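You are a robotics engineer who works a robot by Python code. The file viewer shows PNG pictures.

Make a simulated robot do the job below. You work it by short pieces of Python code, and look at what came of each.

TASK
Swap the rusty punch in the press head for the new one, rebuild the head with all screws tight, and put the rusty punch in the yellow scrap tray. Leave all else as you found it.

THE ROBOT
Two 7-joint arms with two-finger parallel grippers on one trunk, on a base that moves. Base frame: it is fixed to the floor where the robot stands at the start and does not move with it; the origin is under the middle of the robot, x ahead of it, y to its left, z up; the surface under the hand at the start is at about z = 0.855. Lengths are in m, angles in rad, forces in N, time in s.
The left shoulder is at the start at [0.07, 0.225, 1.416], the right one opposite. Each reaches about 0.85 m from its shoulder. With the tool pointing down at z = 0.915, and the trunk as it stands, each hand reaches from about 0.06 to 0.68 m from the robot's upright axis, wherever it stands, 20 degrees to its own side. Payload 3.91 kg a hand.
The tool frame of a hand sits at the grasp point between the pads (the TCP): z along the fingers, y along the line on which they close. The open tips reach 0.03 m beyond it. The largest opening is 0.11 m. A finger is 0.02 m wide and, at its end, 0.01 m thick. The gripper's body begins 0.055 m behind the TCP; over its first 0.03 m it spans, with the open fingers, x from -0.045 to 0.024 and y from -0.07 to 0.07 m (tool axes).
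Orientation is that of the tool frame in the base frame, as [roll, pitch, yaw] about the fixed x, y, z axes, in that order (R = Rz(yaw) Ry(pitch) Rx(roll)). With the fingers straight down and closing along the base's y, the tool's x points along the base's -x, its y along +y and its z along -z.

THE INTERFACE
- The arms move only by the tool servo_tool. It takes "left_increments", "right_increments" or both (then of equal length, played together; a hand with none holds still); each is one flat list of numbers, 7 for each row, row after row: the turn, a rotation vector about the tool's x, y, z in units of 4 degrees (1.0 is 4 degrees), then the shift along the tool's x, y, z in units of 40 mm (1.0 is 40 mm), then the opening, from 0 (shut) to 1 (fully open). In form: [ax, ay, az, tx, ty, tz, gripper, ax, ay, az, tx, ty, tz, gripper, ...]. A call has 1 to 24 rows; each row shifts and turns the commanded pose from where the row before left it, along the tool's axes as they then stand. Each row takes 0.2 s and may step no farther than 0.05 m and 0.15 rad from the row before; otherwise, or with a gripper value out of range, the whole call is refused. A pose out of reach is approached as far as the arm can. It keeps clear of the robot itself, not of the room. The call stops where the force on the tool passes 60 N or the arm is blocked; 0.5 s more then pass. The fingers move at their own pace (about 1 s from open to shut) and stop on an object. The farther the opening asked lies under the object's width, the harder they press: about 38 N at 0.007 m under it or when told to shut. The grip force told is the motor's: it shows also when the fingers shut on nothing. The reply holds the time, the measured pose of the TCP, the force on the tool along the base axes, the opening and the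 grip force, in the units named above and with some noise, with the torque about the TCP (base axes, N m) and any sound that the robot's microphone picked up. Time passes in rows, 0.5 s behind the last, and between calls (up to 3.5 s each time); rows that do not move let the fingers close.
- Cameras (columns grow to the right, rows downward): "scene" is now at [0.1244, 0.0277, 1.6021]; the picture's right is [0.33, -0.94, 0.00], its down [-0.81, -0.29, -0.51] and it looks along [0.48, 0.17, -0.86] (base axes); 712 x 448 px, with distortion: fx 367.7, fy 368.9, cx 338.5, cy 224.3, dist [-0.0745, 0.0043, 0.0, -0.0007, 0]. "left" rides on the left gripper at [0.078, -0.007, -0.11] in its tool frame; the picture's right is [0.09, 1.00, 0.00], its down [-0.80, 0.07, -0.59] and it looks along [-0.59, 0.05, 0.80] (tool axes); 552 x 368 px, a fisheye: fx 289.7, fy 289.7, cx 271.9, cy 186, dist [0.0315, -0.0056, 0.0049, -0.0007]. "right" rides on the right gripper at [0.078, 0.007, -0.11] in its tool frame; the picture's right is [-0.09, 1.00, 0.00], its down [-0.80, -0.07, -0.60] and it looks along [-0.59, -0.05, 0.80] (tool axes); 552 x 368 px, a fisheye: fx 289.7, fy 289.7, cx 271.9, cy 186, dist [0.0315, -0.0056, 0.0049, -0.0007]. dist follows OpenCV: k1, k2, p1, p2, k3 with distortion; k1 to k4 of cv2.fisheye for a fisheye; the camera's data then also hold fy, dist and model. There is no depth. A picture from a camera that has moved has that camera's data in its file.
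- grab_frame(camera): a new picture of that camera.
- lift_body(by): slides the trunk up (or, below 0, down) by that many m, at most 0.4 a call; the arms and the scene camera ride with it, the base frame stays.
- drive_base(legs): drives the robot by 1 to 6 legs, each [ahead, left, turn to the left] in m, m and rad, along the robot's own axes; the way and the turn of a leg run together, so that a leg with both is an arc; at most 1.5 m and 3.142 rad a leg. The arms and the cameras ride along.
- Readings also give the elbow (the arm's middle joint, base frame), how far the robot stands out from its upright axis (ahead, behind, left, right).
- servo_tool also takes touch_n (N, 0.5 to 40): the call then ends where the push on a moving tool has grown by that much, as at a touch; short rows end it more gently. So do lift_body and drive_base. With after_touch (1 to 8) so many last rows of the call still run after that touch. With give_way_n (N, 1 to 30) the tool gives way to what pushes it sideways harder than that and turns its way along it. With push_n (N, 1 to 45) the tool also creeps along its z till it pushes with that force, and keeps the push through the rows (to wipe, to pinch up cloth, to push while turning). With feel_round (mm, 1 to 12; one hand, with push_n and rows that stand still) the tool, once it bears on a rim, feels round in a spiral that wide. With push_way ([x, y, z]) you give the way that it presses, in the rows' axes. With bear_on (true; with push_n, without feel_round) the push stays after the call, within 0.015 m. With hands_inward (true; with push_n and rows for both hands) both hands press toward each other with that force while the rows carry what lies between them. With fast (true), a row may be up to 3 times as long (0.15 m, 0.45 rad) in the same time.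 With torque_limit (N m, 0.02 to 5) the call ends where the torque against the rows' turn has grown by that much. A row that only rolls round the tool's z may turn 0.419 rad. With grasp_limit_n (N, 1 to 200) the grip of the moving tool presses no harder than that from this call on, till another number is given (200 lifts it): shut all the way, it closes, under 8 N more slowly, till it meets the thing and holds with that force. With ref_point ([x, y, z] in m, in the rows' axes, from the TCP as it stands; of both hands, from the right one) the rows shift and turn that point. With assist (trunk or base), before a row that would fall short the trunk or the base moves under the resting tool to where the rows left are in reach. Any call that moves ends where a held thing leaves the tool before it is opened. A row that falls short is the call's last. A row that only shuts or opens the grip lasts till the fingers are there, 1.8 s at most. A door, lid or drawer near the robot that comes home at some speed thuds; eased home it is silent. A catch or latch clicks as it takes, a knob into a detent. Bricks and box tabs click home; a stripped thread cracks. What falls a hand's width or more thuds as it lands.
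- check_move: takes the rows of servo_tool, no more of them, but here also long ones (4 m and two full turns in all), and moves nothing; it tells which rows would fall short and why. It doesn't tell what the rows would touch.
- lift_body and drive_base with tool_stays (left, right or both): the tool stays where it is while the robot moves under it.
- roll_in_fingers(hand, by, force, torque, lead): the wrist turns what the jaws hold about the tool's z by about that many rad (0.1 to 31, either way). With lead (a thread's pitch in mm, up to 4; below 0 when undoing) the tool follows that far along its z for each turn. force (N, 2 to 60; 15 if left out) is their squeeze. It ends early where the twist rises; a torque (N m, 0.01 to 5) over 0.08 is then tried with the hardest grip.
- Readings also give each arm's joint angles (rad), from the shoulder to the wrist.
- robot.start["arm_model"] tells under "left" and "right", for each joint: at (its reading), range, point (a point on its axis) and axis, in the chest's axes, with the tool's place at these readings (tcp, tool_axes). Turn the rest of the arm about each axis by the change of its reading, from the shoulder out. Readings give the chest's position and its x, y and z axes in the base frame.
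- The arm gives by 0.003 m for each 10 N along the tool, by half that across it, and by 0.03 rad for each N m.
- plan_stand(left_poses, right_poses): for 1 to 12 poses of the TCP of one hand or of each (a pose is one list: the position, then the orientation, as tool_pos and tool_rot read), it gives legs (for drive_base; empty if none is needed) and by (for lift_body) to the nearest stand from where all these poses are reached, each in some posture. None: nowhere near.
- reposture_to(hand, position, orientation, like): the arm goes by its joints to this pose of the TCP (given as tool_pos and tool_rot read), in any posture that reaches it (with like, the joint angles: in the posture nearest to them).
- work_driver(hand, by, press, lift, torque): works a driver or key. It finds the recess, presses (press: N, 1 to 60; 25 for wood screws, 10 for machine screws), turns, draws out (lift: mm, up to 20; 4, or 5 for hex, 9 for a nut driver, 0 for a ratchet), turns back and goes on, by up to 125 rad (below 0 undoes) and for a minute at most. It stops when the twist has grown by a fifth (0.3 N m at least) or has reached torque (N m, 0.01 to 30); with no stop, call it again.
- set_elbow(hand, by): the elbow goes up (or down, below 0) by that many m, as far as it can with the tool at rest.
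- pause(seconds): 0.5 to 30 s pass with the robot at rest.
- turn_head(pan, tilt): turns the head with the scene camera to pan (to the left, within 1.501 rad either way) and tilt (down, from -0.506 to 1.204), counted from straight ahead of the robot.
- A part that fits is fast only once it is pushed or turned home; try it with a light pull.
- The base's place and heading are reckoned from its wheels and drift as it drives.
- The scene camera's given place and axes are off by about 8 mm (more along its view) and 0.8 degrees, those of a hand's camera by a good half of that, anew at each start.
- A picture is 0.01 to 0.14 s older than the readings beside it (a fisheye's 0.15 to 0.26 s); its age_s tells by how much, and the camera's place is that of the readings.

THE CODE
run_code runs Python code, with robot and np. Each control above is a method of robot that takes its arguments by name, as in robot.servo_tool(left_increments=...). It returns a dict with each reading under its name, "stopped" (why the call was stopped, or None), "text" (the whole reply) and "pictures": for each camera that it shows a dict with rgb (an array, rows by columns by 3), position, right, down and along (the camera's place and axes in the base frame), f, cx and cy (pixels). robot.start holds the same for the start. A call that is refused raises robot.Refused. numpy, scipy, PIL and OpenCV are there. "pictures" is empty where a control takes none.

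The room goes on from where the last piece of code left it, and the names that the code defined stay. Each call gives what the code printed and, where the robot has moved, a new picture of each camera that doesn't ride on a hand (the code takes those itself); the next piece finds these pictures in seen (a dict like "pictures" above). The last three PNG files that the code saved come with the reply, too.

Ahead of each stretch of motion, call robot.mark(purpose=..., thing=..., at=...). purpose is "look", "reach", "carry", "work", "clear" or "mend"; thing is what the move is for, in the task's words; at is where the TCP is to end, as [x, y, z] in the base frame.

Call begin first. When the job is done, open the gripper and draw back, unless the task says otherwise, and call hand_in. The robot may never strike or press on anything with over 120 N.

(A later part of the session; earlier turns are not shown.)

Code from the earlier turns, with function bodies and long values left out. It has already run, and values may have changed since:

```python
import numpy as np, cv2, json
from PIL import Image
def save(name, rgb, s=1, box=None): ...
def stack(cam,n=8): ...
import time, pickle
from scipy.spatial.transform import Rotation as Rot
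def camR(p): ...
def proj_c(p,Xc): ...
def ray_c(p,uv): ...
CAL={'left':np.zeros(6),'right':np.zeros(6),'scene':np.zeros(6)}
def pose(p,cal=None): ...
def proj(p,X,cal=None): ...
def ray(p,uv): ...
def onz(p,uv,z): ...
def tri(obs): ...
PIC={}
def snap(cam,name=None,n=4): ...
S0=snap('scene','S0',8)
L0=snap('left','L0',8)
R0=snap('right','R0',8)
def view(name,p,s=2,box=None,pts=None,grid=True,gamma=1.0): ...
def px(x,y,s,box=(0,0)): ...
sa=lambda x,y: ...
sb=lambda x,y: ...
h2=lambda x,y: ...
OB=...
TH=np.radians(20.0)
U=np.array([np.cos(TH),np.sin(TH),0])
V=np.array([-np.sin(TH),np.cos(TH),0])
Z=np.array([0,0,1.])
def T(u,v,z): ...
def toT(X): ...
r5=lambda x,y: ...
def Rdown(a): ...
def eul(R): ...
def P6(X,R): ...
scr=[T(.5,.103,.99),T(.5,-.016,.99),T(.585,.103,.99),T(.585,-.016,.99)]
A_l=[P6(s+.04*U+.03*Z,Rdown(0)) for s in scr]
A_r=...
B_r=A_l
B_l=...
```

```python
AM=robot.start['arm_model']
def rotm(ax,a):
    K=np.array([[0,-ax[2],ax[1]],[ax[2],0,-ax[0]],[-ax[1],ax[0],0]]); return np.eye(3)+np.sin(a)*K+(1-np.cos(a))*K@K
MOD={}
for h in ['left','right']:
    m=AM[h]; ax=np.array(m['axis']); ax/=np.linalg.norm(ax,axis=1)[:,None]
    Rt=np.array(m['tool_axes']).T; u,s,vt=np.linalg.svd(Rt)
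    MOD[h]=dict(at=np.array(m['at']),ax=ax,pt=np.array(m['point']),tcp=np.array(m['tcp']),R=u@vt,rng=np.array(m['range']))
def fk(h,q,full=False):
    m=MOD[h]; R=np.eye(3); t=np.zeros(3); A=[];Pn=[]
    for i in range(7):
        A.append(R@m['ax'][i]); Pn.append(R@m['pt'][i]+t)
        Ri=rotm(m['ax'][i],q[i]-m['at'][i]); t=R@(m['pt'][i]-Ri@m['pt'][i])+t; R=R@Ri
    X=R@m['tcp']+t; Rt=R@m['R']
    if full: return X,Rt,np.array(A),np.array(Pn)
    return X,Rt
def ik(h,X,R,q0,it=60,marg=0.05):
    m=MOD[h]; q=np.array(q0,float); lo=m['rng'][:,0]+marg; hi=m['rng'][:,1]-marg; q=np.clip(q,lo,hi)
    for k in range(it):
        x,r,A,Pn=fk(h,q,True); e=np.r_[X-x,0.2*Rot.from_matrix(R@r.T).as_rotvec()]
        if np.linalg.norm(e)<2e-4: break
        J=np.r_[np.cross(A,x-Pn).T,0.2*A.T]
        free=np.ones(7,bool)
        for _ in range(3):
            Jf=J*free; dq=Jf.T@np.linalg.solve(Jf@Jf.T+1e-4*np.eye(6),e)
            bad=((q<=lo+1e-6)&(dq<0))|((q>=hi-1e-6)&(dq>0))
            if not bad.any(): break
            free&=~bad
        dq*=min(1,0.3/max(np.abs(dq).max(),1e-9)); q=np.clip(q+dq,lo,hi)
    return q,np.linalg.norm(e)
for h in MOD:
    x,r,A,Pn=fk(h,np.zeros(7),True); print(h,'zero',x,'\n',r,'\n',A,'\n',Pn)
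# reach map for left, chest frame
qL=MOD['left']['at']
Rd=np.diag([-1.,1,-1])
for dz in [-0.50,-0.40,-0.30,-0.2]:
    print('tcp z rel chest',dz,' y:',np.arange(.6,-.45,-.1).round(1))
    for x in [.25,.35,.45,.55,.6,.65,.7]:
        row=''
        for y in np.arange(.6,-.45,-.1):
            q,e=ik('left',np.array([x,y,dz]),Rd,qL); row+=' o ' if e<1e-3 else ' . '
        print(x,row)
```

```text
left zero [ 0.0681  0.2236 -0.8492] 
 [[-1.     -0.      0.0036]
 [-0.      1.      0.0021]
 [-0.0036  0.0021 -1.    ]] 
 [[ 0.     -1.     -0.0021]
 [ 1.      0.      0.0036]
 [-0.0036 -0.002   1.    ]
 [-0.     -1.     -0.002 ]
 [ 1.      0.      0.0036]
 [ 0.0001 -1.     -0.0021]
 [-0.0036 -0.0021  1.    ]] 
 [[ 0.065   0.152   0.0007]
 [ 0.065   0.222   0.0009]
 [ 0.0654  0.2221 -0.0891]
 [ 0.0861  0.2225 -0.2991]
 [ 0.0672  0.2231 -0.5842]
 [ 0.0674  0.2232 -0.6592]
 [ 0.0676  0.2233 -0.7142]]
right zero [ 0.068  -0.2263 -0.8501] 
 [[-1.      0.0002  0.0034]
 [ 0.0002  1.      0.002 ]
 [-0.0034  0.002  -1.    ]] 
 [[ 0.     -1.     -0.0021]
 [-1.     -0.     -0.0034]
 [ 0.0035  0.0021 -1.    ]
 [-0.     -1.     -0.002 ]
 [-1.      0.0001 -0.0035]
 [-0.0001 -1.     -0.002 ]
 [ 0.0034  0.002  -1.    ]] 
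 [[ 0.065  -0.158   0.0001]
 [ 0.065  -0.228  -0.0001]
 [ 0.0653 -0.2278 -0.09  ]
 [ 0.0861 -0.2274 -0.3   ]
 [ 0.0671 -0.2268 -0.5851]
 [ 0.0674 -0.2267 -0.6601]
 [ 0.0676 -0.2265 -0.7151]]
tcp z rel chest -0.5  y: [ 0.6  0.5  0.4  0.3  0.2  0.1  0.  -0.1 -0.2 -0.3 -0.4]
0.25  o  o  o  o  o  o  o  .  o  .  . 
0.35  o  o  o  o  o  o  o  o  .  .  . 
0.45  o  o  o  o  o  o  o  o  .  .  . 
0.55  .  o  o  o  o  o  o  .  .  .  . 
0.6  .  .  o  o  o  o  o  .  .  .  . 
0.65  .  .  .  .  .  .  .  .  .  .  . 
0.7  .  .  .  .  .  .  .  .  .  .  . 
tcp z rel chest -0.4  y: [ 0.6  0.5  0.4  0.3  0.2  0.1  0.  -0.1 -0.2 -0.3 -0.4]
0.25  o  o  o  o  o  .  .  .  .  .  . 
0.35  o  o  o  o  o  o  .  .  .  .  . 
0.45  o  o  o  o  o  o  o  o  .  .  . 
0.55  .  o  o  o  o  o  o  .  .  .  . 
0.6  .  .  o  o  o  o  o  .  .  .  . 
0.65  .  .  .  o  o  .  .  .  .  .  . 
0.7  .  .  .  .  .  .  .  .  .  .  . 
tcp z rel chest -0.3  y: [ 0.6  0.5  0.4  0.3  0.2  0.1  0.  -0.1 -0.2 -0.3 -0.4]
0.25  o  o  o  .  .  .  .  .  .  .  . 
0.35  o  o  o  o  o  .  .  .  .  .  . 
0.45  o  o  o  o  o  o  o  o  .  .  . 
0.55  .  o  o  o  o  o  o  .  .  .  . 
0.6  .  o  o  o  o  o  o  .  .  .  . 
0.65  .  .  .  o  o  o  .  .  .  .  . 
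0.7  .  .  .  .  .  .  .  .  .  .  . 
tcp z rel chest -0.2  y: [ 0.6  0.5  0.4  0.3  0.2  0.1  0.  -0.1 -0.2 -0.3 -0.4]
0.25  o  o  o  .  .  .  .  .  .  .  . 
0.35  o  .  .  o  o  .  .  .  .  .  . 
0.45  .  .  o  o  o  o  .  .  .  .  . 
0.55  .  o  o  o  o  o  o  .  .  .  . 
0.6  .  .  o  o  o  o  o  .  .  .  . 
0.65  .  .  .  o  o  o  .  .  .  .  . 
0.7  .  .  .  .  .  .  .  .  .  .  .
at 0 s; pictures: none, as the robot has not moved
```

```python
def chest(u0,v0,psi,zc):
    return T(u0,v0,zc), Rot.from_euler('z',TH+np.radians(psi)).as_matrix()
SEED={'left':[MOD['left']['at'],np.array([.5,.3,-.3,1.3,-.3,-1.6,.3]),np.array([1.0,.8,-1.0,1.0,-1.0,-1.0,1.])],
      'right':[MOD['right']['at'],np.array([1.138,1.216,1.274,1.595,1.461,-.15,-1.92]),np.array([.8,.5,.6,1.0,.6,-1.3,-.6])]}
def reach(h,X,R,st,marg=.08):
    c,Rc=chest(*st); best=None
    for s in SEED[h]:
        q,e=ik(h,Rc.T@(X-c),Rc.T@R,s,it=40,marg=marg)
        if e<1e-3: return q
    return None
# simple distance screen
def sh(h,st):
    c,Rc=chest(*st); return c+Rc@np.array([.071,.225 if h=='left' else -.225,0])
need_r={'NL':(.5,.103),'FL':(.585,.103),'s4':(.415,-.349),'rail':(.445,.36),'newp':(.414,.24),'ring':(.655,.245),'ctr':(.542,.044)}
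need_l={'FR':(.585-.028,-.016+.028)}
for u0 in [0,.05,.1,.15]:
    res=[]
    for v0 in np.arange(-.1,.35,.02):
        for psi in range(-30,45,5):
            st=(u0,v0,psi,1.35)
            d={k:np.hypot(*(T(*p,0)-sh('right',st))[:2]) for k,p in need_r.items()}
            d.update({'L'+k:np.hypot(*(T(*p,0)-sh('left',st))[:2]) for k,p in need_l.items()})
            res.append((max(v for k,v in d.items() if k!='ring'),max(d.values()),v0,psi,d))
    for j in (0,1):
        b=min(res,key=lambda r:r[j]); print(u0,j,round(b[j],3),round(b[2],2),b[3],{k:round(v,2) for k,v in b[4].items()})
view('a.png',S0,4,(380,230,620,448),gamma=.7)
```

```text
0 0 0.586 0.18 -10 {'NL': np.float64(0.49), 'FL': np.float64(0.58), 's4': np.float64(0.48), 'rail': np.float64(0.59), 'newp': np.float64(0.48), 'ring': np.float64(0.69), 'ctr': np.float64(0.52), 'LFR': np.float64(0.59)}
0 1 0.634 0.06 20 {'NL': np.float64(0.42), 'FL': np.float64(0.5), 's4': np.float64(0.35), 'rail': np.float64(0.57), 'newp': np.float64(0.46), 'ring': np.float64(0.63), 'ctr': np.float64(0.43), 'LFR': np.float64(0.63)}
0.05 0 0.551 0.18 -10 {'NL': np.float64(0.45), 'FL': np.float64(0.53), 's4': np.float64(0.45), 'rail': np.float64(0.55), 'newp': np.float64(0.44), 'ring': np.float64(0.65), 'ctr': np.float64(0.47), 'LFR': np.float64(0.55)}
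0.05 1 0.593 0.06 20 {'NL': np.float64(0.38), 'FL': np.float64(0.45), 's4': np.float64(0.31), 'rail': np.float64(0.55), 'newp': np.float64(0.43), 'ring': np.float64(0.59), 'ctr': np.float64(0.39), 'LFR': np.float64(0.59)}
0.1 0 0.517 0.22 -20 {'NL': np.float64(0.43), 'FL': np.float64(0.51), 's4': np.float64(0.47), 'rail': np.float64(0.52), 'newp': np.float64(0.41), 'ring': np.float64(0.62), 'ctr': np.float64(0.46), 'LFR': np.float64(0.5)}
0.1 1 0.552 0.1 15 {'NL': np.float64(0.34), 'FL': np.float64(0.41), 's4': np.float64(0.31), 'rail': np.float64(0.51), 'newp': np.float64(0.39), 'ring': np.float64(0.55), 'ctr': np.float64(0.35), 'LFR': np.float64(0.55)}
0.15 0 0.481 0.24 -25 {'NL': np.float64(0.39), 'FL': np.float64(0.48), 's4': np.float64(0.46), 'rail': np.float64(0.48), 'newp': np.float64(0.38), 'ring': np.float64(0.59), 'ctr': np.float64(0.42), 'LFR': np.float64(0.47)}
0.15 1 0.512 0.1 15 {'NL': np.float64(0.3), 'FL': np.float64(0.37), 's4': np.float64(0.29), 'rail': np.float64(0.49), 'newp': np.float64(0.37), 'ring': np.float64(0.51), 'ctr': np.float64(0.3), 'LFR': np.float64(0.51)}
at 0 s; pictures: a.png
```

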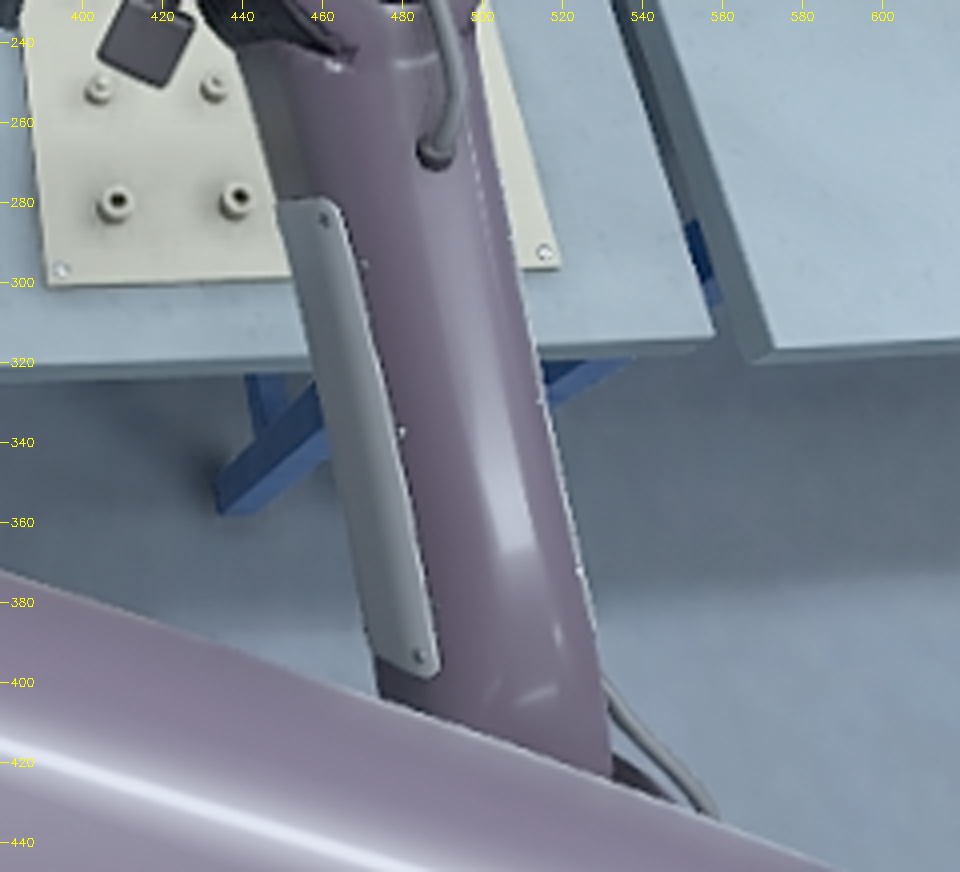

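```python
def ps(l=None,r=None):
    k={}
    if l: k['left_poses']=l
    if r: k['right_poses']=r
    o=robot.plan_stand(**k)
    if o['legs'] is None: return None
    x=y=a=0
    for d,e,t in o['legs']:
        if abs(t)<1e-6: dx,dy=d,e
        else: dx=(d*np.sin(t)-e*(1-np.cos(t)))/t; dy=(e*np.sin(t)+d*(1-np.cos(t)))/t
        x+=dx*np.cos(a)-dy*np.sin(a); y+=dx*np.sin(a)+dy*np.cos(a); a+=t
    return o['legs'],o['by'],toT([x,y,0]).round(3),round(np.degrees(a-TH),1)
print('tray',ps(l=[P6(T(.93,.25,.93),Rdown(0))]))
print('tray-',ps(l=[P6(T(.80,.25,.93),Rdown(0))]))
A_l=[P6(s-.03*U+.03*V+.02*Z,Rdown(135)) for s in scr]
base_r=[P6(s,Rdown(20)) for s in scr]+[P6(T(.42,-.35,.91),Rdown(0))]
print('screws',ps(A_l,base_r))
e1=[P6(T(.414,.24,.92),Rdown(45)),P6(T(.414,.24,1.03),Rdown(45))]
print('+newp',ps(A_l,base_r+e1))
e2=[P6(T(.445,.36,.92),Rdown(45))]
print('+rail',ps(A_l,base_r+e1+e2))
e3=[P6(T(.655,.245,.92),Rdown(45))]
print('+ring',ps(A_l,base_r+e1+e2+e3))
print('only right',ps(None,[P6(T(.542,.044,1.03),Rdown(45))]+e1+e2+e3))
RT={'NL':T(.5,.103,.99),'FL':T(.585,.103,.99),'FLh':T(.585,.103,1.05),'NR':T(.5,-.016,1.05),'s1':T(.415,-.158,1.05),'s4':T(.415,-.349,.91),'rail':T(.445,.36,.92),'railh':T(.445,.36,1.0),'newp':T(.414,.24,.93),'newph':T(.414,.24,1.05),'ring':T(.655,.245,.93),'ringh':T(.655,.245,1.0),'key':T(.376,.06,.895),'keyh':T(.376,.06,1.0)}
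LT={'FR':T(.585-.028,-.016+.028,1.02),'FR2':T(.585,-.016+.04,1.02),'NR':T(.47,0.01,1.02),'NL':T(.47,.13,1.02),'FL':T(.555,.13,1.02)}
for st in [(.05,.06,20,1.416),(.08,.08,15,1.416),(.1,.1,15,1.416),(.1,.06,20,1.416),(.1,.14,5,1.416),(.12,.12,10,1.416),(.12,.18,0,1.416),(.08,.18,0,1.416),(.06,.04,0,1.416)]:
    print(st,[k for k,X in RT.items() if reach('right',X,Rdown(45),st) is None],[k for k,X in LT.items() if reach('left',X,Rdown(-45),st) is None])
```

```text
tray ([[0.3, 0.075, 0.0]], -0.1, array([ 0.308, -0.032,  0.   ]), np.float64(-20.0))
tray- ([[0.15, 0.075, 0.0]], -0.1, array([0.167, 0.019, 0.   ]), np.float64(-20.0))
screws ([[0.15, 0.075, 0.0], [0.0, 0.0, 0.262]], -0.3, array([0.167, 0.019, 0.   ]), np.float64(-5.0))
+newp ([[0.075, 0.15, 0.0], [0.0, 0.0, 0.262]], -0.4, array([0.122, 0.115, 0.   ]), np.float64(-5.0))
+rail None
+ring None
only right ([[0.075, 0.3, 0.0], [0.0, 0.0, 0.262]], -0.1, array([0.173, 0.256, 0.   ]), np.float64(-5.0))
(0.05, 0.06, 20, 1.416) ['NR', 'rail', 'railh', 'newph', 'ring'] ['FR', 'FR2', 'NR']
(0.08, 0.08, 15, 1.416) ['NR', 'rail', 'railh', 'newph'] ['FR', 'FR2']
(0.1, 0.1, 15, 1.416) ['FLh', 'NR', 'rail', 'railh', 'newph'] ['FR', 'FR2']
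(0.1, 0.06, 20, 1.416) ['FLh', 'NR', 's1', 'rail', 'railh', 'newph'] ['FR', 'FR2']
(0.1, 0.14, 5, 1.416) ['FLh', 'NR', 'rail', 'railh', 'newph'] ['FR', 'FR2']
(0.12, 0.12, 10, 1.416) ['FLh', 'NR', 'rail', 'railh', 'newph'] ['FR', 'FR2']
(0.12, 0.18, 0, 1.416) ['FLh', 'NR', 's1', 'newph'] ['FR', 'FR2']
(0.08, 0.18, 0, 1.416) ['NR', 's1', 'rail', 'railh', 'newph', 'ring'] ['FR', 'FR2', 'NR']
(0.06, 0.04, 0, 1.416) ['NR', 's1', 'rail', 'railh', 'newp', 'newph', 'ring', 'ringh'] []
at 0 s; pictures: scene
```

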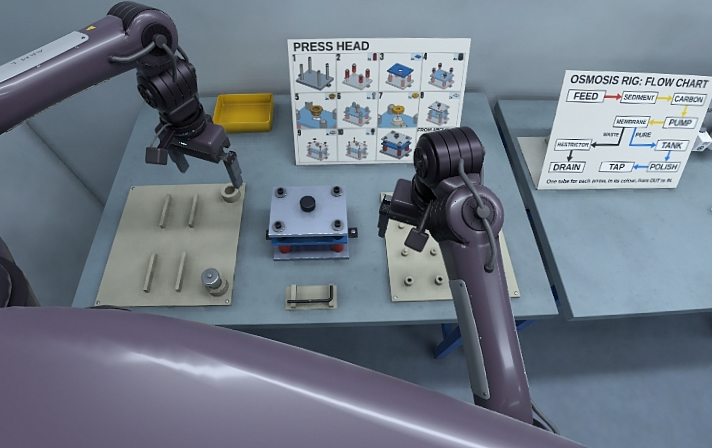

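```python
# vectorised sampling: for tool z down, sample q1..q4, solve q5,q6
def Rx(a): c,s=np.cos(a),np.sin(a); o=np.zeros_like(a); l=o+1; return np.stack([l,o,o,o,c,-s,o,s,c],-1).reshape(-1,3,3)
def Ry(a): c,s=np.cos(a),np.sin(a); o=np.zeros_like(a); l=o+1; return np.stack([c,o,s,o,l,o,-s,o,c],-1).reshape(-1,3,3)
def Rz(a): c,s=np.cos(a),np.sin(a); o=np.zeros_like(a); l=o+1; return np.stack([c,-s,o,s,c,o,o,o,l],-1).reshape(-1,3,3)
rng=np.random.default_rng(0); N=3000000; rg=MOD['left']['rng']
Q=np.c_[rng.uniform(-.6,2.2,N),rng.uniform(-.4,1.8,N),rng.uniform(-2.2,1.2,N),rng.uniform(.15,2.5,N)]
R3=Ry(-Q[:,0])@Rx(Q[:,1])@Rz(Q[:,2]); el=np.array([.065,.225,0])+R3@np.array([.02,0,-.3])
R4=R3@Ry(-Q[:,3]); w=el+R4@np.array([-.02,0,-.285])
zz=R4[:,2,:]  # world z in forearm axes
q5=np.arctan(-zz[:,1]/zz[:,2]); R5=R4@Rx(q5); z5=R5[:,2,:]; q6=np.arctan2(-z5[:,0],z5[:,2])
tcp=w+R5@np.array([0,0,-.075])+np.array([0,0,-.19])
Q6=np.c_[Q,q5,q6]; mg=np.minimum(Q6-rg[:6,0],rg[:6,1]-Q6).min(1)
ok=mg>0; Q6,mg,tcp,el=Q6[ok],mg[ok],tcp[ok],el[ok]
print(fk('left',np.r_[Q6[0],0]),tcp[0])
from scipy.spatial import cKDTree
KD=cKDTree(tcp)
def marg(Xc):
    i=KD.query_ball_point(Xc,.015)
    i=[j for j in i if el[j,1]>.12]
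    if not i: return -1,None
    j=max(i,key=lambda j:mg[j]); return mg[j],Q6[j]
ys=np.arange(.6,-.35,-.1)
for dz in [-0.53,-0.45,-0.37,-0.3,-0.2,-.1]:
    print('dz',dz,ys.round(1))
    for x in [.25,.35,.45,.55,.6,.65]:
        print('%5.2f '%x,' '.join('%5.2f'%marg(np.array([x,y,dz]))[0] for y in ys))
```

```text
(array([ 0.3291,  0.1688, -0.7791]), array([[-0.9203,  0.3911,  0.0036],
       [ 0.3911,  0.9203,  0.002 ],
       [-0.0025,  0.0033, -1.    ]])) [ 0.3263  0.1703 -0.7807]
dz -0.53 [ 0.6  0.5  0.4  0.3  0.2  0.1  0.  -0.1 -0.2 -0.3]
 0.25   0.88  0.88  0.72  0.61  0.57  0.62  0.56  0.42  0.16 -1.00
 0.35   0.71  0.72  0.68  0.64  0.58  0.53  0.47  0.30 -1.00 -1.00
 0.45   0.68  0.61  0.61  0.56  0.56  0.47  0.44  0.22 -1.00 -1.00
 0.55  -1.00  0.55  0.71  0.58  0.54  0.48  0.27 -1.00 -1.00 -1.00
 0.60  -1.00 -1.00  0.50  0.57  0.53  0.31 -1.00 -1.00 -1.00 -1.00
 0.65  -1.00 -1.00 -1.00 -1.00 -1.00 -1.00 -1.00 -1.00 -1.00 -1.00
dz -0.45 [ 0.6  0.5  0.4  0.3  0.2  0.1  0.  -0.1 -0.2 -0.3]
 0.25   0.83  0.71  0.50  0.37  0.32  0.40  0.41  0.24  0.11 -1.00
 0.35   0.55  0.53  0.52  0.49  0.46  0.44  0.44  0.27 -1.00 -1.00
 0.45   0.55  0.50  0.50  0.48  0.45  0.46  0.45  0.22 -1.00 -1.00
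 0.55   0.35  0.63  0.43  0.46  0.40  0.43  0.32 -1.00 -1.00 -1.00
 0.60  -1.00  0.41  0.59  0.51  0.48  0.41  0.23 -1.00 -1.00 -1.00
 0.65  -1.00 -1.00  0.26  0.47  0.45  0.29 -1.00 -1.00 -1.00 -1.00
dz -0.37 [ 0.6  0.5  0.4  0.3  0.2  0.1  0.  -0.1 -0.2 -0.3]
 0.25   0.08  0.07  0.31  0.16  0.12  0.22  0.40  0.21  0.09 -1.00
 0.35   0.49  0.49  0.29  0.35  0.32  0.41  0.42  0.28 -1.00 -1.00
 0.45   0.32  0.33  0.35  0.35  0.38  0.40  0.43  0.21 -1.00 -1.00
 0.55   0.42  0.32  0.35  0.37  0.37  0.36  0.38 -1.00 -1.00 -1.00
 0.60  -1.00  0.48  0.36  0.37  0.31  0.37  0.24 -1.00 -1.00 -1.00
 0.65  -1.00  0.15  0.41  0.39  0.39  0.34  0.13 -1.00 -1.00 -1.00
dz -0.3 [ 0.6  0.5  0.4  0.3  0.2  0.1  0.  -0.1 -0.2 -0.3]
 0.25  -1.00 -1.00 -1.00  0.03 -1.00  0.09  0.30  0.21 -1.00 -1.00
 0.35   0.31  0.26  0.24  0.15  0.25  0.36  0.48  0.28 -1.00 -1.00
 0.45   0.14  0.15  0.11  0.23  0.34  0.38  0.41  0.26 -1.00 -1.00
 0.55   0.31  0.15  0.22  0.30  0.33  0.36  0.29 -1.00 -1.00 -1.00
 0.60  -1.00  0.26  0.19  0.25  0.30  0.32  0.28 -1.00 -1.00 -1.00
 0.65  -1.00  0.38  0.33  0.32  0.23  0.25  0.14 -1.00 -1.00 -1.00
dz -0.2 [ 0.6  0.5  0.4  0.3  0.2  0.1  0.  -0.1 -0.2 -0.3]
 0.25  -1.00 -1.00 -1.00 -1.00 -1.00 -1.00  0.23  0.28 -1.00 -1.00
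 0.35  -1.00 -1.00 -1.00 -1.00  0.10  0.16  0.35  0.32 -1.00 -1.00
 0.45  -1.00 -1.00 -1.00 -1.00  0.21  0.34  0.39  0.26 -1.00 -1.00
 0.55   0.23 -1.00  0.02  0.11  0.19  0.22  0.34 -1.00 -1.00 -1.00
 0.60   0.30  0.13  0.01  0.12  0.11  0.13  0.10 -1.00 -1.00 -1.00
 0.65  -1.00  0.28  0.17  0.09  0.07  0.04  0.13 -1.00 -1.00 -1.00
dz -0.1 [ 0.6  0.5  0.4  0.3  0.2  0.1  0.  -0.1 -0.2 -0.3]
 0.25  -1.00 -1.00 -1.00 -1.00 -1.00 -1.00  0.04  0.04 -1.00 -1.00
 0.35  -1.00 -1.00 -1.00 -1.00 -1.00 -1.00  0.01 -1.00 -1.00 -1.00
 0.45  -1.00 -1.00 -1.00 -1.00 -1.00 -1.00  0.01  0.02 -1.00 -1.00
 0.55   0.04 -1.00 -1.00 -1.00 -1.00  0.01  0.14 -1.00 -1.00 -1.00
 0.60   0.16 -1.00 -1.00 -1.00 -1.00 -1.00 -1.00 -1.00 -1.00 -1.00
 0.65  -1.00  0.17  0.06 -1.00 -1.00 -1.00  0.04 -1.00 -1.00 -1.00
at 0 s; pictures: none, as the robot has not moved
```

```python
ST={k:v for k,v in robot.start.items() if k not in('pictures','arm_model')}
LOG=[]
def upd(r):
    global LAST
    LAST=r
    for k,v in r.items():
        if k not in('pictures',): ST[k]=v
    LOG.append({k:v for k,v in r.items() if k!='pictures'}); return r
CAMT={'left':(np.array([0.078,-0.007,-0.11]),),'right':(np.array([0.078,0.007,-0.11]),)}
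def cur(h): return np.array(ST[h+'_tool_pos'],float), Rot.from_euler('xyz',ST[h+'_tool_rot']).as_matrix()
GR={'left':1.0,'right':1.0}
def rows_from(poses,X0,R0_):
    out=[];X,R=X0,R0_
    for Xn,Rn,g in poses:
        out+=list(Rot.from_matrix(R.T@Rn).as_rotvec()/np.radians(4))+list(R.T@(Xn-X)/.04)+[float(np.clip(g,0,1))]
        X,R=Xn,Rn
    return [float(x) for x in out]
def path(h,wps,v=.035,w=.13,n=None,blend=.03,start=None,ease=True):
    """wps: list of (X,R or None,g or None); corners rounded; returns list of (X,R,g)"""
    X0,R0_=start if start else cur(h); Xs=[X0];Rs=[R0_];gs=[GR[h]]
    for wp in wps:
        wp=list(wp)+[None]*(3-len(wp))
        Xs.append(np.array(wp[0],float)); Rs.append(Rs[-1] if wp[1] is None else wp[1]); gs.append(gs[-1] if wp[2] is None else wp[2])
    rv=[Rot.from_matrix(Rs[i].T@Rs[i+1]).as_rotvec() for i in range(len(wps))]
    L=np.array([max(np.linalg.norm(Xs[i+1]-Xs[i])/v,np.linalg.norm(rv[i])/w,1e-3) for i in range(len(wps))]); C=np.r_[0,np.cumsum(L)]
    def at(s):
        i=min(max(np.searchsorted(C,s)-1,0),len(L)-1); f=(s-C[i])/L[i]
        X=Xs[i]+(Xs[i+1]-Xs[i])*f
        for j in range(1,len(L)):
            d0=(Xs[j]-Xs[j-1])/L[j-1]; d1=(Xs[j+1]-Xs[j])/L[j]
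            b=min(blend/max(np.linalg.norm(d0),np.linalg.norm(d1),1e-9),L[j-1]*.5,L[j]*.5)
            if b>0 and abs(s-C[j])<b:
                t=(s-C[j]+b)/(2*b); X=(1-t)**2*(Xs[j]-d0*b)+2*t*(1-t)*Xs[j]+t*t*(Xs[j]+d1*b)
        return X,Rs[i]@Rot.from_rotvec(rv[i]*f).as_matrix(),gs[i]+(gs[i+1]-gs[i])*f
    S=C[-1]
    if n is None: n=int(np.ceil(S))+(2 if (ease and S>1.5) else (1 if ease else 0))
    n=max(n,1)
    k=np.arange(n)+.5; ramp=2.0 if ease else 1e-6
    sp=np.minimum(1,np.minimum(k,n-k)/ramp); s=np.cumsum(sp)/sp.sum()*S
    return [at(x) for x in s]
def brief(r):
    o=[]
    for h in('left','right'):
        X,R=cur(h); a=Rot.from_matrix(R@Rdown(0).T).as_rotvec()
        o.append('%s T%s rv%s F%s M%s op %.4f gf %.0f'%(h[0],toT(X).round(4),np.degrees(toT(a)).round(1),toT(ST[h+'_force']).round(1),toT(ST[h+'_wrist_torque']).round(2),ST[h+'_opening'],ST[h+'_gripper_force']))
    return 't=%.1f stopped=%s\n '%(ST['time_s'],r.get('stopped'))+'\n '.join(o)
KNOWN=set(robot.start.keys())
def extra(r): return {k:v for k,v in r.items() if k not in KNOWN}
def play(left=None,right=None,check=False,quiet=False,**kw):
    pl={h:p for h,p in(('left',left),('right',right)) if p}
    n=max(len(p) for p in pl.values())
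    for h in pl: pl[h]=list(pl[h])+[pl[h][-1]]*(n-len(pl[h]))
    rows={h:rows_from(pl[h],*cur(h)) for h in pl}
    if check:
        k=int(np.ceil(n/24))
        a={h+'_increments':rows_from(pl[h][::-1][::k][::-1],*cur(h)) for h in pl}
        r=robot.check_move(**a); print('check',n,'rows:',r['text']); return r
    nch=int(np.ceil(n/24)); sz=int(np.ceil(n/nch))
    for i in range(0,n,sz):
        r=upd(robot.servo_tool(**{h+'_increments':rows[h][7*i:7*(i+sz)] for h in pl},**kw))
        for h in pl: GR[h]=pl[h][min(i+sz,n)-1][2]
        if r['stopped']: break
    if not quiet: print(brief(r),extra(r))
    return r
def mark(p,t,X): robot.mark(purpose=p,thing=t,at=[float(x) for x in X])
op=lambda w: w/0.11
# noise of camera pose between frames
print(np.array([robot.grab_frame(camera='right')['pictures']['right']['position'] for i in range(4)]))
hov=T(.376,.053,.975)
play(right=path('right',[(T(.39,.03,1.04),Rdown(60),op(.05)),(hov,Rdown(90),op(.04)),(T(.376,.053,.895),)]),check=True)
```

```text
[[0.3661 0.0068 1.1818]
 [0.3661 0.0068 1.1818]
 [0.3661 0.0068 1.1818]
 [0.3661 0.0068 1.1818]]
check 20 rows: right hand would fall short: row 2, 3, 4, 5, 6, 7, 8, 9, 10, 11, 12, 13, 14, 15, 16, 17 (row 2: the arm would meet the robot's body; short by 0.012 m and 0.087 rad; the last pose is in reach with the trunk moved by -0.1 m; with assist the robot looks for a place from which the rows are in reach)
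at 0 s; pictures: scene
```

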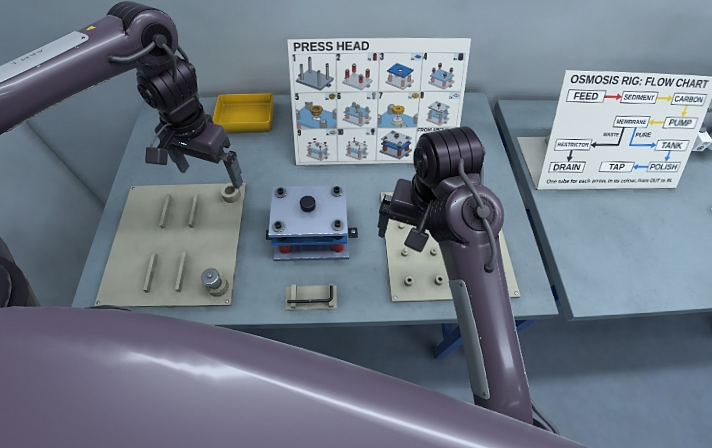

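```python
t0=time.time()
def Rb(a): return Rot.from_euler('z',np.radians(a)).as_matrix()@np.diag([-1.,1,-1])
for z in [.90,1.02]:
    print('z',z,'y: -0.1 0 0.05 0.1 0.15')
    for x in [.3,.36,.42,.5,.57]:
        row=[]
        for y in [-.1,0,.05,.1,.15]:
            o=robot.plan_stand(right_poses=[P6([x,y,z],Rb(45))])
            row.append('None' if o['legs'] is None else ('%5.2f%s'%(o['by'],'L' if o['legs'] else ' ')))
        print(x,row)
print(time.time()-t0)
```

```text
z 0.9 y: -0.1 0 0.05 0.1 0.15
0.3 [' 0.00 ', ' 0.00 ', ' 0.00 ', ' 0.00 ', ' 0.00L']
0.36 [' 0.00 ', ' 0.00 ', ' 0.00 ', ' 0.00L', ' 0.00L']
0.42 [' 0.00 ', ' 0.00 ', ' 0.00L', '-0.20 ', ' 0.00L']
0.5 ['-0.10 ', ' 0.00L', ' 0.00L', '-0.10L', ' 0.00L']
0.57 ['-0.20 ', '-0.10L', '-0.10L', ' 0.00L', ' 0.00L']
z 1.02 y: -0.1 0 0.05 0.1 0.15
0.3 [' 0.00 ', ' 0.00 ', ' 0.00 ', ' 0.00 ', '-0.10 ']
0.36 [' 0.00 ', ' 0.00 ', ' 0.00 ', '-0.10 ', '-0.10 ']
0.42 [' 0.00 ', '-0.10 ', '-0.10 ', '-0.10 ', '-0.20 ']
0.5 [' 0.00 ', ' 0.00 ', ' 0.00L', '-0.10L', ' 0.00L']
0.57 ['-0.10 ', ' 0.00L', ' 0.00L', '-0.10L', ' 0.00L']
10.546297550201416
at 0 s; pictures: scene
```

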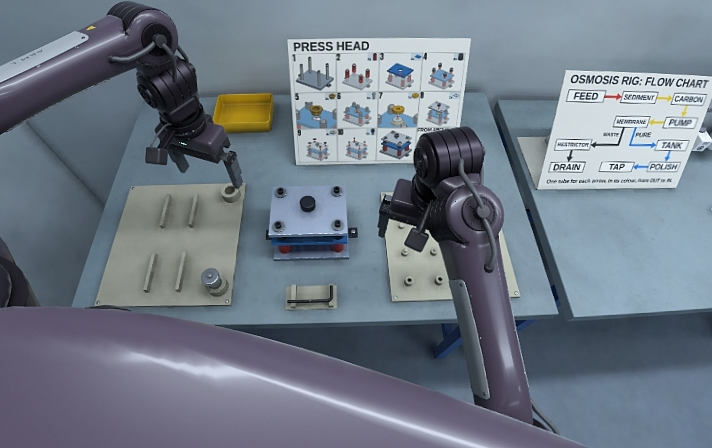

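```python
def hand_pair(K,ang=45,yaw=0,dr=.057,dl=.032,zr=.024,zl=.022):
    # K: point on long arm at the short arm's axis
    Rr=Rot.from_euler('z',np.radians(yaw)).as_matrix()@Rot.from_euler('x',np.radians(ang)).as_matrix()@Rb(0)
    xr,yr,zr_=Rr.T
    zl_=-yr; xl=xr; yl=np.cross(zl_,xl); Rl=np.c_[xl,yl,zl_]
    return (K-xr*dr-zr_*zr,Rr),(K-xl*dl-zl_*zl,Rl)
(Xr,Rr),(Xl,Rl)=hand_pair(np.array([.36,0,1.05]))
print(Xr,Rr,Xl,Rl,sep='\n')
def long_rows(h,wps):
    return rows_from([(np.array(X),R,g) for X,R,g in wps],*cur(h))
for K in [(.36,0,1.05),(.40,0,1.10)]:
    (Xr,Rr),(Xl,Rl)=hand_pair(np.array(K))
    o=robot.plan_stand(left_poses=[P6(Xl,Rl)],right_poses=[P6(Xr,Rr)]); print(o['text'])
    r=robot.check_move(left_increments=long_rows('left',[(Xl-.15*Rl[:,2],Rl,.25),(Xl-.06*Rl[:,2],Rl,.25),(Xl-.03*Rl[:,2],Rl,.25),(Xl-.01*Rl[:,2],Rl,.25),(Xl,Rl,.25)]),
      right_increments=long_rows('right',[(Xr-.1*Rr[:,2],Rr,.06),(Xr,Rr,.06),(Xr,Rr,.06),(Xr,Rr,.06),(Xr,Rr,.06)]))
    print(K,r['text'])
# key pick as it would be after a 0.12 step left
kp=T(.376,.053,.895)-np.array([0,.12,0]); print(kp)
print(robot.plan_stand(right_poses=[P6(kp,Rdown(90)),P6(kp+.08*Z,Rdown(90))])['text'])
print(robot.check_move(right_increments=long_rows('right',[(np.array([.38,-.05,1.02]),Rdown(45),.4),(kp+.08*Z,Rdown(90),.3),(kp,Rdown(90),.3)]))['text'])
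print(toT(onz(S0,px(235,512,4,(380,230)),0)))
```

```text
[ 0.417 -0.017  1.067]
[[-1.      0.      0.    ]
 [ 0.      0.7071  0.7071]
 [ 0.      0.7071 -0.7071]]
[0.392  0.0156 1.0656]
[[-1.      0.     -0.    ]
 [ 0.      0.7071 -0.7071]
 [ 0.     -0.7071 -0.7071]]
legs: []
by: 0.0
(0.36, 0, 1.05) right hand would fall short: row 1, 2, 3, 4, 5 (row 1: the arm would meet the robot's body; short by 0.111 m and 0.785 rad; another posture of the arm reaches the last pose; with assist the robot looks for a place from which the rows are in reach)
legs: [[0.0, -0.075, 0.0]]
by: 0.0
(0.4, 0, 1.1) left hand would fall short: row 2 (row 2: the arm would meet the other arm; short by 0.07 m and 0.0 rad; the last pose is in reach with the trunk moved by -0.15 m; with assist the robot looks for a place from which the rows are in reach)
right hand would fall short: row 1, 2, 3, 4, 5 (row 1: the arm would meet the robot's body; short by 0.144 m and 0.785 rad; another posture of the arm reaches the last pose; with assist the robot looks for a place from which the rows are in reach)
[0.3352 0.0584 0.895 ]
legs: []
by: 0.0
right hand would fall short: row 1, 2, 3 (row 1: the arm would meet the robot's body; short by 0.096 m and 1.117 rad; another posture of the arm reaches the last pose; with assist the robot looks for a place from which the rows are in reach)
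[ 0.4174 -0.4427  0.    ]
at 0 s; pictures: scene
```

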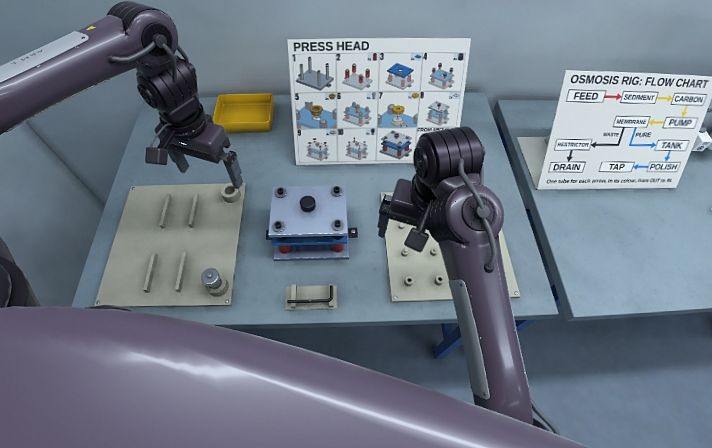

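```python
def chest_now():
    Rc=np.array(ST['chest axes']).T; u,s,vt=np.linalg.svd(Rc); return np.array(ST['chest position']),u@vt
def family(h,X,R,c=None,Rc=None,n=60,seed=0):
    if c is None: c,Rc=chest_now()
    Xc=Rc.T@(X-c); Rl=Rc.T@R; g=np.random.default_rng(seed); out=[]
    for i in range(n):
        q0=np.array([g.uniform(-.3,1.6),g.uniform(-.2,1.4),g.uniform(-1.8,.3),g.uniform(.5,2.2),g.uniform(-1.3,.5),g.uniform(-1.8,0),g.uniform(-2.5,2.5)])
        q,e=ik(h,Xc,Rl,q0,it=50,marg=.02)
        if e<1e-3:
            rg=MOD[h]['rng']; out.append((q,np.minimum(q-rg[:,0],rg[:,1]-q).min(),fk(h,q,True)[3][3]))
    out.sort(key=lambda o:o[0][1]); return out
hv=kp+np.array([0,0,.10])
print(hv)
F=family('right',hv,Rdown(90))
for q,m,e in F[::3]: print(q.round(2),round(m,2),e.round(3))
```

```text
[0.3352 0.0584 0.995 ]
[-0.07 -0.38 -0.37  1.63 -1.27 -1.97 -0.32] 0.02 [ 0.064 -0.109 -0.276]
[-0.07 -0.34 -0.41  1.65 -1.17 -1.94 -0.37] 0.06 [ 0.064 -0.12  -0.281]
[-0.07 -0.3  -0.45  1.67 -1.06 -1.91 -0.43] 0.09 [ 0.065 -0.131 -0.285]
[-0.06 -0.22 -0.54  1.71 -0.83 -1.87 -0.58] 0.14 [ 0.067 -0.152 -0.291]
[-0.03 -0.11 -0.68  1.76 -0.42 -1.83 -0.84] 0.18 [ 0.074 -0.182 -0.297]
[-0.01 -0.08 -0.72  1.76 -0.28 -1.82 -0.92] 0.19 [ 0.078 -0.19  -0.298]
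[-0.01 -0.08 -0.73  1.76 -0.26 -1.82 -0.93] 0.19 [ 0.079 -0.191 -0.298]
[ 0.02 -0.04 -0.79  1.77 -0.08 -1.81 -1.05] 0.19 [ 0.085 -0.2   -0.299]
[ 0.05 -0.02 -0.85  1.77  0.09 -1.81 -1.16] 0.19 [ 0.093 -0.207 -0.299]
[ 0.1   0.01 -0.94  1.76  0.35 -1.82 -1.32] 0.19 [ 0.107 -0.215 -0.298]
[ 1.36  0.02 -1.89  1.63 -1.26 -0.23  1.26] 0.2 [ 0.357 -0.216 -0.069]
[ 0.2   0.04 -1.09  1.72  0.77 -1.86 -1.59] 0.15 [ 0.136 -0.221 -0.292]
[ 1.25  0.05 -1.78  1.61 -1.36 -0.32  1.21] 0.11 [ 0.35  -0.224 -0.097]
[ 1.2   0.06 -1.72  1.6  -1.41 -0.37  1.18] 0.06 [ 0.345 -0.227 -0.111]
[ 1.17  0.07 -1.69  1.59 -1.43 -0.4   1.17] 0.04 [ 0.342 -0.228 -0.117]
[ 1.17  0.07 -1.69  1.59 -1.43 -0.4   1.17] 0.03 [ 0.341 -0.228 -0.118]
[ 1.17  0.07 -1.69  1.59 -1.43 -0.4   1.17] 0.03 [ 0.341 -0.228 -0.119]
[ 1.16  0.07 -1.67  1.59 -1.44 -0.41  1.17] 0.02 [ 0.34  -0.229 -0.121]
at 0 s; pictures: none, as the robot has not moved
```

```python
def show(h,X,R,k=5,c=None):
    F=family(h,np.array(X),R,n=50,c=c,Rc=None if c is None else np.eye(3)); print(h,np.round(X,3),len(F))
    F.sort(key=lambda o:o[0][0])
    for q,m,e in F[::max(1,len(F)//k)]: print('  ',q.round(2),round(m,2),e.round(3))
kp=T(.376,.053,.895)-np.array([0,.18,0])
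show('right',kp+.09*Z,Rdown(90),8); show('right',kp,Rdown(90),8)
(Xr,Rr),(Xl,Rl)=hand_pair(np.array([.33,0,1.03]))
show('right',Xr,Rr); show('left',Xl,Rl)
show('left',[.47,.01,1.02],Rb(45),8); show('left',[.55,.04,1.02],Rb(45),8)
```

```text
right [ 0.335 -0.002  0.985] 43
   [-0.16 -0.38 -0.2   1.75 -1.36 -1.98 -0.43] 0.02 [ 0.042 -0.113 -0.277]
   [-0.16 -0.23 -0.33  1.81 -1.04 -1.88 -0.6 ] 0.13 [ 0.04  -0.153 -0.29 ]
   [-0.12 -0.   -0.59  1.88 -0.32 -1.8  -1.03] 0.21 [ 0.047 -0.215 -0.3  ]
   [-0.05  0.09 -0.75  1.89  0.15 -1.79 -1.31] 0.22 [ 0.066 -0.241 -0.3  ]
   [ 1.1   0.27 -1.64  1.73 -1.45 -0.48  1.1 ] 0.02 [ 0.327 -0.289 -0.134]
   [ 1.11  0.27 -1.65  1.73 -1.44 -0.47  1.1 ] 0.03 [ 0.329 -0.289 -0.131]
   [ 1.15  0.27 -1.7   1.74 -1.4  -0.44  1.11] 0.06 [ 0.333 -0.288 -0.122]
   [ 1.28  0.24 -1.84  1.76 -1.29 -0.34  1.16] 0.17 [ 0.347 -0.28  -0.09 ]
   [ 1.45  0.17 -2.03  1.79 -1.12 -0.22  1.25] 0.34 [ 0.361 -0.261 -0.043]
right [ 0.335 -0.002  0.895] 43
   [-0.09  0.07 -0.71  1.65  0.08 -1.54 -1.28] 0.47 [ 0.056 -0.235 -0.301]
   [-0.08  0.06 -0.75  1.64  0.31 -1.54 -1.47] 0.46 [ 0.057 -0.232 -0.301]
   [-0.06  0.02 -0.82  1.6   0.72 -1.53 -1.82] 0.43 [ 0.062 -0.22  -0.301]
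   [ 0.01  0.04 -0.56  1.56 -0.97 -1.52 -0.39] 0.44 [ 0.086 -0.229 -0.3  ]
   [ 0.21  0.09 -0.69  1.44 -1.45 -1.37  0.2 ] 0.02 [ 0.143 -0.241 -0.29 ]
   [ 0.63  0.26 -1.28  1.46 -1.38 -0.89  0.62] 0.08 [ 0.244 -0.285 -0.235]
   [ 0.79  0.27 -1.51  1.48 -1.3  -0.72  0.74] 0.16 [ 0.277 -0.287 -0.205]
   [ 0.94  0.25 -1.7   1.5  -1.22 -0.59  0.84] 0.25 [ 0.303 -0.282 -0.176]
   [ 1.16  0.17 -2.    1.54 -1.06 -0.38  1.  ] 0.41 [ 0.337 -0.261 -0.125]
right [ 0.387 -0.017  1.047] 20
   [ 0.22  0.41 -0.39  1.83 -1.45 -0.4   2.06] 0.02 [ 0.144 -0.341 -0.267]
   [ 0.25  0.48 -0.46  1.84 -1.38 -0.35  2.08] 0.09 [ 0.151 -0.357 -0.258]
   [ 0.46  0.71 -0.8   1.89 -1.11 -0.17  2.2 ] 0.35 [ 0.183 -0.411 -0.207]
   [ 0.57  0.77 -0.96  1.9  -1.01 -0.11  2.25] 0.45 [ 0.197 -0.425 -0.185]
   [ 0.8   0.85 -1.26  1.92 -0.83 -0.03  2.34] 0.59 [ 0.222 -0.441 -0.143]
left [0.362 0.016 1.046] 41
   [-0.17 -0.38 -0.22  1.96  1.16 -1.98 -0.97] 0.02 [ 0.039  0.107 -0.276]
   [-0.17 -0.38 -0.22  1.96  1.16 -1.98 -0.97] 0.02 [ 0.039  0.107 -0.276]
   [-0.17 -0.38 -0.22  1.96  1.16 -1.98 -0.97] 0.02 [ 0.039  0.107 -0.276]
   [ 0.16  0.47 -0.43  1.92 -1.39 -0.39  2.09] 0.08 [ 0.128  0.352 -0.263]
   [ 0.47  0.78 -0.91  1.98 -1.01 -0.17  2.24] 0.45 [ 0.179  0.423 -0.192]
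   [ 1.09  0.91 -1.67  2.02 -0.59 -0.01  2.45] 0.49 [ 0.242  0.446 -0.093]
left [0.47 0.01 1.02] 38
   [ 0.23 -0.22 -0.31  1.54 -0.5  -1.86  1.62] 0.15 [ 0.151  0.151 -0.278]
   [ 0.24 -0.14 -0.46  1.56 -0.06 -1.84  1.32] 0.17 [ 0.154  0.172 -0.282]
   [ 0.25 -0.31 -0.16  1.48 -0.88 -1.9   1.88] 0.09 [ 0.156  0.128 -0.27 ]
   [ 0.26 -0.11 -0.52  1.56  0.14 -1.84  1.19] 0.17 [ 0.159  0.18  -0.282]
   [ 0.27 -0.1  -0.55  1.56  0.22 -1.84  1.13] 0.16 [ 0.161  0.183 -0.281]
   [ 0.28 -0.09 -0.57  1.55  0.28 -1.84  1.09] 0.16 [ 0.163  0.185 -0.281]
   [ 0.29 -0.08 -0.61  1.55  0.39 -1.85  1.02] 0.16 [ 0.167  0.188 -0.28 ]
   [ 1.24  0.21 -1.55  1.33 -1.45 -0.3  -2.83] 0.02 [ 0.347  0.265 -0.093]
   [ 1.25  0.21 -1.56  1.33 -1.44 -0.29 -2.83] 0.03 [ 0.348  0.264 -0.091]
   [ 1.46  0.18 -1.86  1.39 -1.25 -0.06 -2.71] 0.22 [ 0.361  0.256 -0.038]
left [0.55 0.04 1.02] 40
   [ 0.45 -0.18 -0.29  1.28 -0.14 -1.77  1.26] 0.22 [ 0.212  0.164 -0.255]
   [ 0.45 -0.19 -0.26  1.27 -0.24 -1.77  1.34] 0.22 [ 0.212  0.162 -0.254]
   [ 0.46 -0.16 -0.39  1.28  0.21 -1.77  0.99] 0.24 [ 0.214  0.168 -0.255]
   [ 0.49 -0.15 -0.46  1.25  0.48 -1.77  0.79] 0.24 [ 0.22   0.169 -0.251]
   [ 0.55 -0.25 -0.03  1.12 -1.03 -1.8   1.97] 0.15 [ 0.235  0.148 -0.236]
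   [ 0.64 -0.27  0.05  0.98 -1.36 -1.82  2.25] 0.11 [ 0.254  0.144 -0.22 ]
   [ 1.45  0.12 -1.87  1.03 -1.24  0.06 -2.98] 0.02 [ 0.363  0.238 -0.039]
   [ 1.45  0.12 -1.87  1.04 -1.24  0.06 -2.98] 0.02 [ 0.363  0.238 -0.039]
at 0 s; pictures: none, as the robot has not moved
```

```python
(Xr,Rr),(Xl,Rl)=hand_pair(np.array([.33,0,1.03]))
for dy in [0,-.03]:
    k=kp+np.array([0,dy,0])
    w=[(np.array([.38,-.02+dy,1.03]),Rb(40),.5),(k+.09*Z,Rdown(90),.3),(k+.04*Z,Rdown(90),.3),(k,Rdown(90),.3),(k+.05*Z,Rdown(90),.05),(k+np.array([0,-.03,.11]),Rot.from_euler('x',.3).as_matrix()@Rb(60),.05),(Xr,Rr,.05)]
    print(dy,robot.check_move(right_increments=long_rows('right',w))['text'])
    wl=[(cur('left')[0],cur('left')[1],1)]*6+[(Xl-.15*Rl[:,2],Rl,.25),(Xl-.06*Rl[:,2],Rl,.25),(Xl-.03*Rl[:,2],Rl,.25),(Xl-.01*Rl[:,2],Rl,.25),(Xl,Rl,.25)]
    print(dy,robot.check_move(left_increments=long_rows('left',wl),right_increments=long_rows('right',w+[w[-1]]*4))['text'])
```

```text
0 right hand would fall short: row 1, 2, 3, 4, 5, 6, 7 (row 1: the arm would meet the robot's body; short by 0.078 m and 0.698 rad; another posture of the arm reaches the last pose; with assist the robot looks for a place from which the rows are in reach)
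0 right hand would fall short: row 1, 2, 3, 4, 5, 6, 7, 8, 9, 10, 11 (row 1: the arm would meet the robot's body; short by 0.078 m and 0.698 rad; another posture of the arm reaches the last pose; with assist the robot looks for a place from which the rows are in reach)
-0.03 right hand would fall short: row 1, 2, 3, 4, 5, 6, 7 (row 1: the arm would meet the robot's body; short by 0.09 m and 0.698 rad; another posture of the arm reaches the last pose; with assist the robot looks for a place from which the rows are in reach)
-0.03 right hand would fall short: row 1, 2, 3, 4, 5, 6, 7, 8, 9, 10, 11 (row 1: the arm would meet the robot's body; short by 0.09 m and 0.698 rad; another posture of the arm reaches the last pose; with assist the robot looks for a place from which the rows are in reach)
at 0 s; pictures: scene
```

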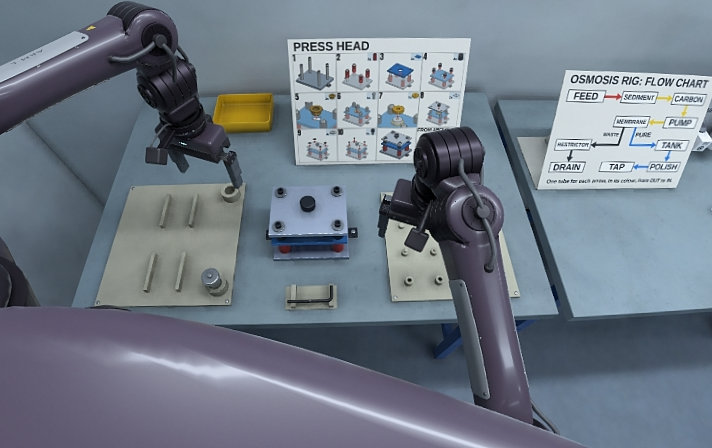

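```python
c,Rc=chest_now()
hv=kp+np.array([0,0,.105])
qg,e=ik('right',Rc.T@(hv-c),Rc.T@Rdown(90),[1.35,.22,-1.9,1.76,-1.25,-.3,1.2]); print(qg.round(2),e)
q0=np.array(ST['right_joint angles'])
for f in np.linspace(0,1,9):
    x,r,A,Pn=fk('right',q0+(qg-q0)*f,True); print(round(f,2),(c+Rc@x).round(3),r[:,2].round(2),(c+Pn[3]).round(2))
qg2,e=ik('right',Rc.T@(hv-c),Rc.T@Rdown(90),[-.05,.09,-.75,1.89,.15,-1.79,-1.31]); print(qg2.round(2),e)
for f in np.linspace(0,1,5):
    x,r,A,Pn=fk('right',q0+(qg2-q0)*f,True); print(round(f,2),(c+Rc@x).round(3),r[:,2].round(2),(c+Pn[3]).round(2))
```

```text
[ 1.36  0.23 -1.88  1.81 -1.27 -0.28  1.22] 1.0381914382757477e-06
0.0 [ 0.441 -0.002  1.075] [ 0.01  0.   -1.  ] [ 0.15 -0.17  1.13]
0.12 [0.484 0.056 1.125] [ 0.36  0.05 -0.93] [ 0.19 -0.18  1.14]
0.25 [0.493 0.122 1.168] [ 0.58  0.19 -0.79] [ 0.23 -0.19  1.16]
0.38 [0.47  0.182 1.187] [ 0.64  0.38 -0.67] [ 0.26 -0.2   1.18]
0.5 [0.428 0.219 1.175] [ 0.57  0.53 -0.63] [ 0.29 -0.22  1.21]
0.62 [0.384 0.221 1.134] [ 0.42  0.59 -0.69] [ 0.31 -0.23  1.24]
0.75 [0.352 0.182 1.078] [ 0.26  0.51 -0.82] [ 0.34 -0.24  1.28]
0.88 [0.337 0.104 1.027] [ 0.12  0.3  -0.95] [ 0.35 -0.26  1.31]
1.0 [ 0.335 -0.002  1.   ] [ 0.  0. -1.] [ 0.36 -0.27  1.35]
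[-0.04  0.09 -0.75  1.92  0.15 -1.83 -1.31] 9.585006500374391e-07
0.0 [ 0.441 -0.002  1.075] [ 0.01  0.   -1.  ] [ 0.15 -0.17  1.13]
0.25 [ 0.419 -0.003  1.055] [ 0.01 -0.   -1.  ] [ 0.13 -0.19  1.13]
0.5 [ 0.394 -0.003  1.035] [ 0.01 -0.01 -1.  ] [ 0.11 -0.2   1.12]
0.75 [ 0.366 -0.002  1.017] [ 0.01 -0.   -1.  ] [ 0.09 -0.22  1.12]
1.0 [ 0.335 -0.002  1.   ] [ 0.  0. -1.] [ 0.07 -0.24  1.12]
at 0 s; pictures: none, as the robot has not moved
```

```python
keyhov=T(.376,.053,1.0)
mark('reach','hex key',keyhov)
r=upd(robot.drive_base(legs=[[0,.18,0]])); print(r['text'])
snap('scene','S1',6);snap('left','L1',4);snap('right','R1',4)
view('a.png',PIC['S1'],2); view('l.png',PIC['L1'],2); view('r.png',PIC['R1'],2)
```

```text
time_s: 2.3
left_tool_pos: [0.4553, 0.5923, 1.069]
left_tool_rot: [-3.138, -0.002, -3.14]
left_force: [-0.3, 0.4, 0.4]
left_wrist_torque: [-0.01, 0.0, 0.03]
left_opening: 0.1101
left_gripper_force: 0.2
left_joint angles: [1.138, 1.216, -1.274, 1.595, -1.463, -0.148, 1.922]
left_elbow: [0.1847, 0.6836, 1.3673]
right_tool_pos: [0.4438, 0.1838, 1.0729]
right_tool_rot: [-3.14, -0.001, 3.141]
right_force: [0.5, 0.3, 0.0]
right_wrist_torque: [-0.04, 0.0, -0.02]
right_opening: 0.1101
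right_gripper_force: 0.0
right_joint angles: [0.215, -0.148, -0.504, 1.745, -0.058, -2.004, 0.576]
right_elbow: [0.1493, 0.0122, 1.1316]
trunk travel left (down, up): [-0.911, 0.029]
robot x, y, heading: [-0.0048, 0.179, 0.0]
stands out: [0.509, 0.265, 0.57, 0.283]
chest position: [0.0053, 0.1876, 1.4165]
chest axes: [[1.0, 0.0004, -0.0035], [-0.0004, 1.0, -0.0031], [0.0035, 0.0031, 1.0]]
head pan, tilt: [0.34, 1.033]
at 2 s; pictures: scene, a.png, l.png, r.png
```

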